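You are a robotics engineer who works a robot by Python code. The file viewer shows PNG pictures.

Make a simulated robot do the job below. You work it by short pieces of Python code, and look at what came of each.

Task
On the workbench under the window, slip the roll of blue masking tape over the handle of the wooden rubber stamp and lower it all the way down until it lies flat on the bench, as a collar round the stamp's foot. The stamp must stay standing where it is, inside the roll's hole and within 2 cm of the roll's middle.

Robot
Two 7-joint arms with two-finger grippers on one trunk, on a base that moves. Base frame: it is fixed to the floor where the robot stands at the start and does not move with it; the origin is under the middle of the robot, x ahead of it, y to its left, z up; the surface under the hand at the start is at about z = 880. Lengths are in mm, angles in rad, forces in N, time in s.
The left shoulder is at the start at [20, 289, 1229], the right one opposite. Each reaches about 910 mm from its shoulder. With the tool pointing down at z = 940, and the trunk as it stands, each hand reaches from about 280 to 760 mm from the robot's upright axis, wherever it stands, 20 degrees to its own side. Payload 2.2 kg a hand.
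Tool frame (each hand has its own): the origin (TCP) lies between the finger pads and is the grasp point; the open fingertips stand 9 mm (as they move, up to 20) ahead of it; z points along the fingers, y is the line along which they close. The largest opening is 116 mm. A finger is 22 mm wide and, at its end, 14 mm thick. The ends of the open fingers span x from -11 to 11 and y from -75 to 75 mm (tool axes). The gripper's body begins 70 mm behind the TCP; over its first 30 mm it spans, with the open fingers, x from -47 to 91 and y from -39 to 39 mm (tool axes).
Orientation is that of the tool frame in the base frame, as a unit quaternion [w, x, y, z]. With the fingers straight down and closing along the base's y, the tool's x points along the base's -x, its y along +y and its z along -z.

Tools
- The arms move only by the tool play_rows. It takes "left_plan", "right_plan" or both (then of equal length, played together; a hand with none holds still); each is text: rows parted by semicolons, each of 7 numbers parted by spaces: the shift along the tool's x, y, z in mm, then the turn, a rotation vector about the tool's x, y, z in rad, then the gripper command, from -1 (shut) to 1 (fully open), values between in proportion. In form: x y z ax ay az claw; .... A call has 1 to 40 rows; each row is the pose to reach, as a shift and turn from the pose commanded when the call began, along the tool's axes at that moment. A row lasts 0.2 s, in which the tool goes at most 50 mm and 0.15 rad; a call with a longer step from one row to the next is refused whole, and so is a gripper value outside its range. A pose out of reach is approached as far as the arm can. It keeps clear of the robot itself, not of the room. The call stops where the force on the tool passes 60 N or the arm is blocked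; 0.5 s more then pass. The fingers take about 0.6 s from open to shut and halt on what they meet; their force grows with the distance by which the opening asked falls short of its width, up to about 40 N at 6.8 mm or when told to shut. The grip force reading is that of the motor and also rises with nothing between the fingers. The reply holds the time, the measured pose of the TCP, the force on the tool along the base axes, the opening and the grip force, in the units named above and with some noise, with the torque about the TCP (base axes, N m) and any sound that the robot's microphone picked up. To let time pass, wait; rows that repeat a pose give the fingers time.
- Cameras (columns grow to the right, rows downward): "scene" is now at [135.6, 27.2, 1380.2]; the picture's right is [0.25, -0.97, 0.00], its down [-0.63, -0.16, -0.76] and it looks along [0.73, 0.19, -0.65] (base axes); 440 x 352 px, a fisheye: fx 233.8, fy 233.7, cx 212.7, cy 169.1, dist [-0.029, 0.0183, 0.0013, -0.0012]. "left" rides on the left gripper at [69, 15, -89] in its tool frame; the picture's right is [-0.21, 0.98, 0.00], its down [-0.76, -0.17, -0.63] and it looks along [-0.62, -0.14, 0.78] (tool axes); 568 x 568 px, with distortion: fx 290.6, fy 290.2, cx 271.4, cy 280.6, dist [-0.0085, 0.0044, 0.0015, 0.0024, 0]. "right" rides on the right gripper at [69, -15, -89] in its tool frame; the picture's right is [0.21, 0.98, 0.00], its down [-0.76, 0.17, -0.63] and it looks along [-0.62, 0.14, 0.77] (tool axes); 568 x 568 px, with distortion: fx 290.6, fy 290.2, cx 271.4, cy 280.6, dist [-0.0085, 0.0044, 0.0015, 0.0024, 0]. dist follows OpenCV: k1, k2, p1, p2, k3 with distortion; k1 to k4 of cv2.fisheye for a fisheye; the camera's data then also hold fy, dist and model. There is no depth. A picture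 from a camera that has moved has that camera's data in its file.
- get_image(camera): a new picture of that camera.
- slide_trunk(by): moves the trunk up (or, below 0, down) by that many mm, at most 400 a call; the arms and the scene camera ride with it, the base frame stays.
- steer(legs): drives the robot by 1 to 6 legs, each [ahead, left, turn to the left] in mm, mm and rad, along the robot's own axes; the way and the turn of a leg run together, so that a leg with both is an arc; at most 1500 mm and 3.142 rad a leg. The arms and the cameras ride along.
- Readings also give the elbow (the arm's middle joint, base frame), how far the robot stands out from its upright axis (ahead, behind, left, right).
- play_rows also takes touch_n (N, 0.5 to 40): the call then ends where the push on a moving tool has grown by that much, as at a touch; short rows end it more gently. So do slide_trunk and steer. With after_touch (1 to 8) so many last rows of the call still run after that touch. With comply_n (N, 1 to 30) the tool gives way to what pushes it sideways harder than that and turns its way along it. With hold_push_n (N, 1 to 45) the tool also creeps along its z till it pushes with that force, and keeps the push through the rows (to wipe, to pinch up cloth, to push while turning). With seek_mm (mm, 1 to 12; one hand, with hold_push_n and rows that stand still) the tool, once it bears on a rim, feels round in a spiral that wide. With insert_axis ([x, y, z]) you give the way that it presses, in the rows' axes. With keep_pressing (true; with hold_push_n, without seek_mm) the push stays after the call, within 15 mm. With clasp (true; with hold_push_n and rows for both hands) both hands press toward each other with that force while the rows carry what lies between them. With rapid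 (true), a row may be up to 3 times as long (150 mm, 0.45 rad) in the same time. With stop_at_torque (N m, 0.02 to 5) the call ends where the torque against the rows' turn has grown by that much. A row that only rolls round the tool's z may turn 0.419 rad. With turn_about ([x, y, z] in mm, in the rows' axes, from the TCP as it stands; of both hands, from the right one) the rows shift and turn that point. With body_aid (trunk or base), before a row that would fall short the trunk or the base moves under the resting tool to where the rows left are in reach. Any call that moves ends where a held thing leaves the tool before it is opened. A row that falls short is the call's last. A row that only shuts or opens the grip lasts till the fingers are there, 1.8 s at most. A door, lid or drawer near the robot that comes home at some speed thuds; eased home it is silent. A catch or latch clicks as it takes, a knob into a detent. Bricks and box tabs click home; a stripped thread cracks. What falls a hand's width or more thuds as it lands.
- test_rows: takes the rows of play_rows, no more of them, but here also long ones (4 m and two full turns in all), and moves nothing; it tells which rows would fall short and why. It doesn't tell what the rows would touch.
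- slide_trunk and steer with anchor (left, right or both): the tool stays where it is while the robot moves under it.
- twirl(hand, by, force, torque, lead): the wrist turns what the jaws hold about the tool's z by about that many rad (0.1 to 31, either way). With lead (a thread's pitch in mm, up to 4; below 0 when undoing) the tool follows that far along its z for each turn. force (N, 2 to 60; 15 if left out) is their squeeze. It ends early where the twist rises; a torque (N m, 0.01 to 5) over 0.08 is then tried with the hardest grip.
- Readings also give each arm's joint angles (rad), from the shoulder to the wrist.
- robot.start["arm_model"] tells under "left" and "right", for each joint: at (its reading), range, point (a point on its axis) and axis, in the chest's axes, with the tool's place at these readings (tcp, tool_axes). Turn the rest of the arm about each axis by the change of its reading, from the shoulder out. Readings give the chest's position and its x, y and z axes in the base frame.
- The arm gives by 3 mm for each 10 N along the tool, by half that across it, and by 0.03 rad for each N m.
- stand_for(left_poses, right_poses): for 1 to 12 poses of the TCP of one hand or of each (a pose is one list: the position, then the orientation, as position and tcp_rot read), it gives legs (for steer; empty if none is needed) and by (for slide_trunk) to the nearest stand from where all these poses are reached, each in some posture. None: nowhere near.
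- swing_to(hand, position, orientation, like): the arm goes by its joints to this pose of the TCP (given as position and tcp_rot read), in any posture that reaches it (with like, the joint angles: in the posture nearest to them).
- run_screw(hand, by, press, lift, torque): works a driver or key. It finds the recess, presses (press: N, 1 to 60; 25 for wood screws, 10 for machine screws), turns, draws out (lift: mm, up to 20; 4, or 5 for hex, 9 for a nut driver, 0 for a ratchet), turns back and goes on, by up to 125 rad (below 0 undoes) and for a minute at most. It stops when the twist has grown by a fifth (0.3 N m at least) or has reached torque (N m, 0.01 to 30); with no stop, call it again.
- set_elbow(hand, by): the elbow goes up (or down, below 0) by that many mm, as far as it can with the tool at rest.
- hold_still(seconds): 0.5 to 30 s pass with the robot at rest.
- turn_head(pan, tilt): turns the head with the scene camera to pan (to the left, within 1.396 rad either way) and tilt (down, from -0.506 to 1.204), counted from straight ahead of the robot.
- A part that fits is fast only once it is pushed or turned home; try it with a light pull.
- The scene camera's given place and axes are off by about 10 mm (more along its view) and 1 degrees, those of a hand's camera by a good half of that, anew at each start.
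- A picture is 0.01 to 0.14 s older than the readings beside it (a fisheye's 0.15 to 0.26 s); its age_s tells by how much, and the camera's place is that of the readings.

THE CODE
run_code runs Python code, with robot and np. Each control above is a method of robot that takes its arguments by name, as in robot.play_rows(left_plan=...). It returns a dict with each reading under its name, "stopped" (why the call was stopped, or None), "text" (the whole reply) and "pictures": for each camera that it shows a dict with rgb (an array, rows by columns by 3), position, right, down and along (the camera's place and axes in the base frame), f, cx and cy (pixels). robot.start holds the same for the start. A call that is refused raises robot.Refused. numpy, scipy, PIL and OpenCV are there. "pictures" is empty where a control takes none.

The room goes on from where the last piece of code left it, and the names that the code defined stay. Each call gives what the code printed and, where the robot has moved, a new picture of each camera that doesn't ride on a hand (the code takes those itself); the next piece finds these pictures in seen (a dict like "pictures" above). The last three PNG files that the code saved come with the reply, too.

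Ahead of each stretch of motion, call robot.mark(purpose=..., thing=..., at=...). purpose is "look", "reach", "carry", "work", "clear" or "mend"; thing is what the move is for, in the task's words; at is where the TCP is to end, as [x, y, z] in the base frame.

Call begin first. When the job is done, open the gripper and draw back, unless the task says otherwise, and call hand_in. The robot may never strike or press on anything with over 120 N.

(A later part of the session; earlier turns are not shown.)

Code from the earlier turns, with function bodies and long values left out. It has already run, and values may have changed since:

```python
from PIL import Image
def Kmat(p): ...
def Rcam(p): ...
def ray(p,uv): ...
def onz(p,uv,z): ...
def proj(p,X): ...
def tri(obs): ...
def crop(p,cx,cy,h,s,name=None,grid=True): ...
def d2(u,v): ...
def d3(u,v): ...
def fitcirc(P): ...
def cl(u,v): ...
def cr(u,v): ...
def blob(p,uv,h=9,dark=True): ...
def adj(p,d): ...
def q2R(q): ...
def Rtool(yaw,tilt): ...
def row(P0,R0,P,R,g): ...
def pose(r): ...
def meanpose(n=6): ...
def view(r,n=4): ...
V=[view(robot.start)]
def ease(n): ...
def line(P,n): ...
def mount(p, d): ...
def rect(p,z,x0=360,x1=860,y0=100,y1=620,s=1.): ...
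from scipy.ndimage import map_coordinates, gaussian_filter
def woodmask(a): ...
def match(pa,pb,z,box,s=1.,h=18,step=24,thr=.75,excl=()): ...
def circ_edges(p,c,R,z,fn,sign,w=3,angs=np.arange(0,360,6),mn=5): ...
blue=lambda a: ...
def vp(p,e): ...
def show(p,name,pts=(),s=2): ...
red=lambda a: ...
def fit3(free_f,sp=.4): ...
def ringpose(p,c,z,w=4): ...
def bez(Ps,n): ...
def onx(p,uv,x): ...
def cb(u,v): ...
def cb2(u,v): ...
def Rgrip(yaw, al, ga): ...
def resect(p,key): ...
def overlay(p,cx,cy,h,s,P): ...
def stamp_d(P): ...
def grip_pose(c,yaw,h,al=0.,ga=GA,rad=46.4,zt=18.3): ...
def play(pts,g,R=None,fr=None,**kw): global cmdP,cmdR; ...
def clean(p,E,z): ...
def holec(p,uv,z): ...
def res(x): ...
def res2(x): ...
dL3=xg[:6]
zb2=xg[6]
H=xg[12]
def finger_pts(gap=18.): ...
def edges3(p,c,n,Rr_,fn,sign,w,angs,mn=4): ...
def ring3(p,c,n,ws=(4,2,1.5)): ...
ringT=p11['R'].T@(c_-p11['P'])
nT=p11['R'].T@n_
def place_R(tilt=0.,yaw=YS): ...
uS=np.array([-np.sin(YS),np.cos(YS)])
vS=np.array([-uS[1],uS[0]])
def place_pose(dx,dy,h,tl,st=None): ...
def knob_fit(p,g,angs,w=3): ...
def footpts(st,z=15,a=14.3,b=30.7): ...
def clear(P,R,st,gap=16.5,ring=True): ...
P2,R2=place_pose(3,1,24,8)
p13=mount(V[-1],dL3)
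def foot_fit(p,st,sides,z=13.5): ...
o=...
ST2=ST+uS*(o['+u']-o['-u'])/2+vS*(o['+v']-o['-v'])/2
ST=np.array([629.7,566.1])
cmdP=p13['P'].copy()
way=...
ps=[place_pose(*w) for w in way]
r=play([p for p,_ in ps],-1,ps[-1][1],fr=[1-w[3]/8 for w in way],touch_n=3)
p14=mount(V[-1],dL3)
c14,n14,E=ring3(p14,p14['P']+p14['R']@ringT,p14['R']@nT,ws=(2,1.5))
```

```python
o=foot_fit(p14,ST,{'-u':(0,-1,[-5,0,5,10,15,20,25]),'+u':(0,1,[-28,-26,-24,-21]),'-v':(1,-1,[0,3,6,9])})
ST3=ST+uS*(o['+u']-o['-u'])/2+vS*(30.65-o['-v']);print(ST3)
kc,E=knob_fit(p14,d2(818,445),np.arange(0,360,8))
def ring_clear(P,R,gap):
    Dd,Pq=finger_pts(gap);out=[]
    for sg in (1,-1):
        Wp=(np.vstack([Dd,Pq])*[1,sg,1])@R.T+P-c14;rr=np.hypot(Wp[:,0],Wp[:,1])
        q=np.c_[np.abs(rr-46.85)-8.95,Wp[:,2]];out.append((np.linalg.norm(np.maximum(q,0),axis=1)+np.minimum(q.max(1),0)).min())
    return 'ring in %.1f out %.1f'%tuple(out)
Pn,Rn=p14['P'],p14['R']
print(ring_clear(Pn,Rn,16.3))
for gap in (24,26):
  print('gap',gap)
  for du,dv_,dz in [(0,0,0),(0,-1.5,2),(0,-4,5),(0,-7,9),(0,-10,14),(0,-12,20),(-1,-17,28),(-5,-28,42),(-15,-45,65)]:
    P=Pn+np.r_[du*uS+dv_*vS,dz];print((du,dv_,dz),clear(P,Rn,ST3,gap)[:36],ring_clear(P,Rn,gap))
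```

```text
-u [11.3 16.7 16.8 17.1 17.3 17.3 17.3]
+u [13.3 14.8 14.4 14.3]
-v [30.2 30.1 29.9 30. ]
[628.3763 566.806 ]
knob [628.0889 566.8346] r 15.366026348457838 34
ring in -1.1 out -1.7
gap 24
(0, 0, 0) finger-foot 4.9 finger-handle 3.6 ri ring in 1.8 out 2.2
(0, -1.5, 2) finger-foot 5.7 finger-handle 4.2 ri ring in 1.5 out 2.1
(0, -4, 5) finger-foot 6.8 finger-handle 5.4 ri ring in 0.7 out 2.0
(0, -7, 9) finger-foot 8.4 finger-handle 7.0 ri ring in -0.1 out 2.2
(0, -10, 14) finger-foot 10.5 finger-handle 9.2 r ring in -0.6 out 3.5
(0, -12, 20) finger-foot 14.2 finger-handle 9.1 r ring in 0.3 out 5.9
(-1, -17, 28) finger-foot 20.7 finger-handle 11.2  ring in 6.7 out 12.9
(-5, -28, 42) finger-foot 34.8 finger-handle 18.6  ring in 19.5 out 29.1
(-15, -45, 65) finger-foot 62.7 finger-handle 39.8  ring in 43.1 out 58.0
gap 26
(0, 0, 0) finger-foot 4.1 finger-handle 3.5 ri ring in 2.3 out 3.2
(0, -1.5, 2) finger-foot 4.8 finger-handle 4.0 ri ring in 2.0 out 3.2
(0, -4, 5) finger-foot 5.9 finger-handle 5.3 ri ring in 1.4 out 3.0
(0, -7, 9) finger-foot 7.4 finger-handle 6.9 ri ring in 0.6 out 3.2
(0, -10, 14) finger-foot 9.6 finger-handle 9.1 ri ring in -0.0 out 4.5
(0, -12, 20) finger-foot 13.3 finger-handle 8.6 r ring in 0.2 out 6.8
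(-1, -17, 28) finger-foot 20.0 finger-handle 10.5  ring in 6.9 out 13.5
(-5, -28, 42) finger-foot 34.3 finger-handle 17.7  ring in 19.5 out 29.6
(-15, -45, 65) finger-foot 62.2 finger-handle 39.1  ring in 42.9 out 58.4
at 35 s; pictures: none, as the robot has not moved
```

```python
path=[(0,-1,2,26),(0,-2.8,5.5,26),(0,-5,10,26),(0,-7.5,15,26),(0,-11,22,26),(-2,-18,32,26),(-8,-31,47,26),(-18,-48,67,40),(-29,-63,88,70),(-38,-74,106,100),(-43,-80,117,115),(-45,-82,121,115)]
for du,dv_,dz,g in path:
    P=Pn+np.r_[du*uS+dv_*vS,dz];print((du,dv_,dz),clear(P,Rn,ST3,g)[:36],ring_clear(P,Rn,g))
pts=[cmdP+np.r_[du*uS+dv_*vS,dz] for du,dv_,dz,g in path]
robot.mark(purpose='clear',thing='roll of blue masking tape',at=[float(v) for v in pts[-1]])
r=play([cmdP]*2,26/57.5-1)
if not r['stopped'] and 22<r['left_finger_gap']<29:
    r=play(pts,[min(1,g/57.5-1) for *_,g in path])
V.append(view(r));p15=mount(V[-1],dL3);show(p15,'l15.png')
```

```text
(0, -1, 2) finger-foot 4.8 finger-handle 3.6 ri ring in 2.4 out 3.2
(0, -2.8, 5.5) finger-foot 6.1 finger-handle 4.1 ri ring in 2.2 out 3.1
(0, -5, 10) finger-foot 7.8 finger-handle 4.9 ri ring in 2.0 out 3.3
(0, -7.5, 15) finger-foot 10.1 finger-handle 6.6 r ring in 1.4 out 4.4
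(0, -11, 22) finger-foot 14.7 finger-handle 7.5 r ring in 2.2 out 7.4
(-2, -18, 32) finger-foot 24.0 finger-handle 11.3  ring in 10.5 out 17.4
(-8, -31, 47) finger-foot 40.3 finger-handle 21.7  ring in 24.5 out 36.0
(-18, -48, 67) finger-foot 63.3 finger-handle 39.3  ring in 44.8 out 66.4
(-29, -63, 88) finger-foot 88.4 finger-handle 60.3  ring in 69.2 out 103.9
(-38, -74, 106) finger-foot 112.7 finger-handle 81.8 ring in 92.8 out 138.4
(-43, -80, 117) finger-foot 127.1 finger-handle 96.1 ring in 106.9 out 158.0
(-45, -82, 121) finger-foot 131.8 finger-handle 100. ring in 111.6 out 162.7
time_s: 35.6
left_position: [581.4, 559.9, 905.9]
left_tcp_rot: [-0.267, 0.694, 0.624, 0.24]
left_ft_force: [-0.5, 0.8, -0.5]
left_mean force: [-0.03, -0.06, 0.38]
left_ft_torque: [-0.01, -0.02, 0.02]
left_finger_gap: 25.1
left_finger_force: 0.1
left_joint angles: [1.922, 0.258, -0.014, 1.297, -1.216, -0.848, -0.967]
left_elbow: [360.8, 381.0, 1320.3]
left joints allow a turn about the tool's z of: [1.92, -5.236]
time_s: 38.5
left_position: [532.3, 481.9, 1025.8]
left_tcp_rot: [-0.269, 0.692, 0.626, 0.238]
left_ft_force: [-0.3, 0.4, 0.4]
left_ft_torque: [0.0, 0.0, 0.0]
left_finger_gap: 114.5
left_finger_force: 0.1
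left_joint angles: [2.288, 0.155, 0.01, 1.684, -1.171, -0.942, -0.887]
left_elbow: [310.1, 343.2, 1444.3]
left joints allow a turn about the tool's z of: [2.094, -3.665]
at 38 s; pictures: scene, l15.png
```

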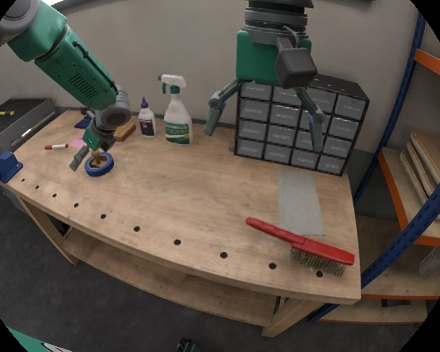

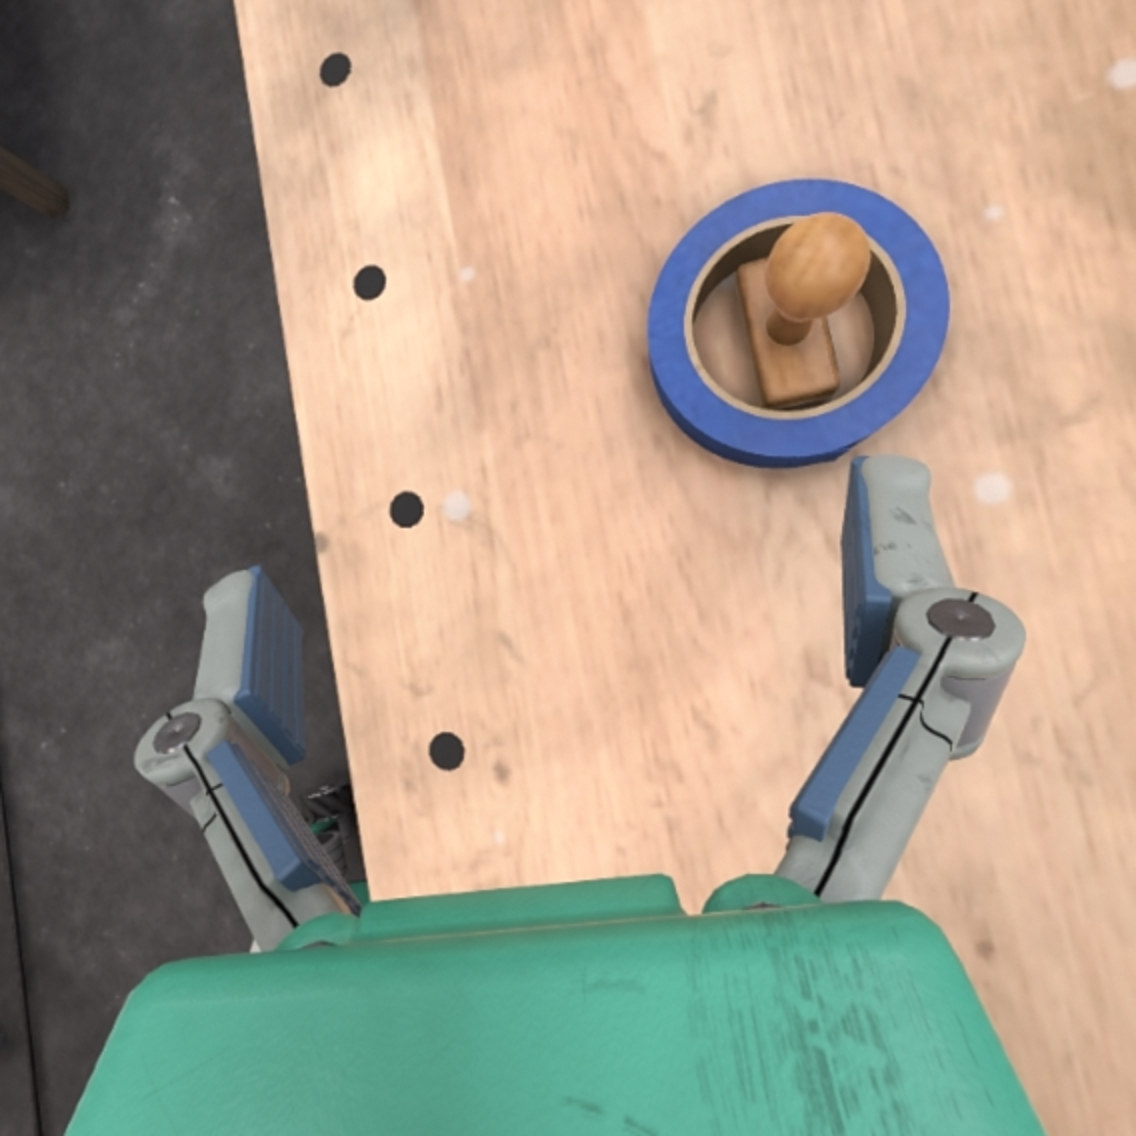

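```python
c15,n15,E=ring3(p15,c14,[0,0,1],ws=(3,2,1.5))
kc,E2=knob_fit(p15,d2(819,266),np.r_[-150:30:6,130:200:6])
o=foot_fit(p15,ST,{'-u':(0,-1,[-20,-10,0,10,20]),'+u':(0,1,[-26,-22,-18,-14])})
print('tilt deg',np.degrees(np.arccos(n15[2])),'top above bench',c15[2]-zb2,'knob to middle',np.linalg.norm(kc-c15[:2]),'stamp shift',kc-np.array([629.85,565.9]))
Image.fromarray(np.hstack([overlay(p15,400,162,85,4,footpts(ST,13.5,15,30.6)),crop(seen['scene'],110,150,85,4,grid=False)])).save('a.png')
```

```text
ring [628.2298 565.9934 904.3761] n [0.0008 0.0027 1.    ] med 0.102 172 tool [ -8.9505  98.4511 145.7575] [ 0.6685 -0.0737 -0.7401]
knob [628.5084 565.2072] r 15.237368156838714 42
-u [15.9 16.3 16.4 16.3 17.2]
+u [15.4 15.7 15.4 15.7]
tilt deg 0.16468227395932092 top above bench 24.979006862659276 knob to middle 0.8341026284787818 stamp shift [-1.3416 -0.6928]
at 38 s; pictures: a.png
```

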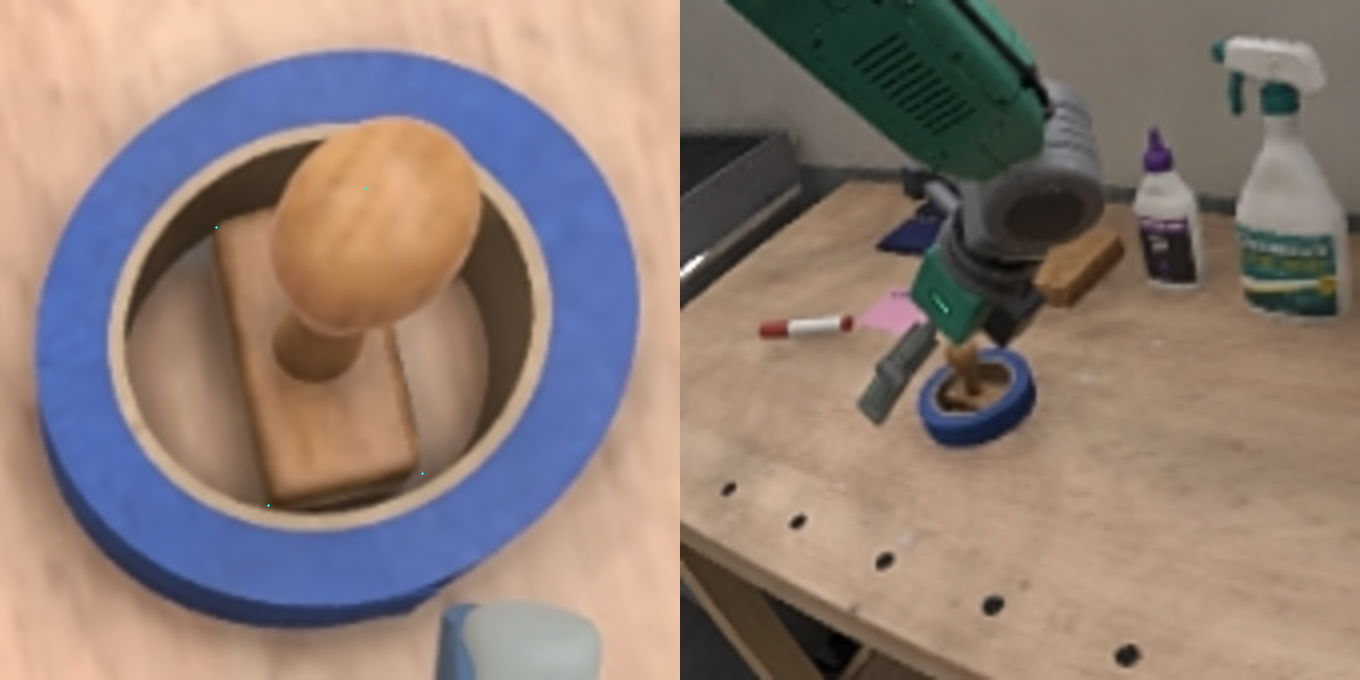

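Request:
hand_in()

```text
Handed in.
```

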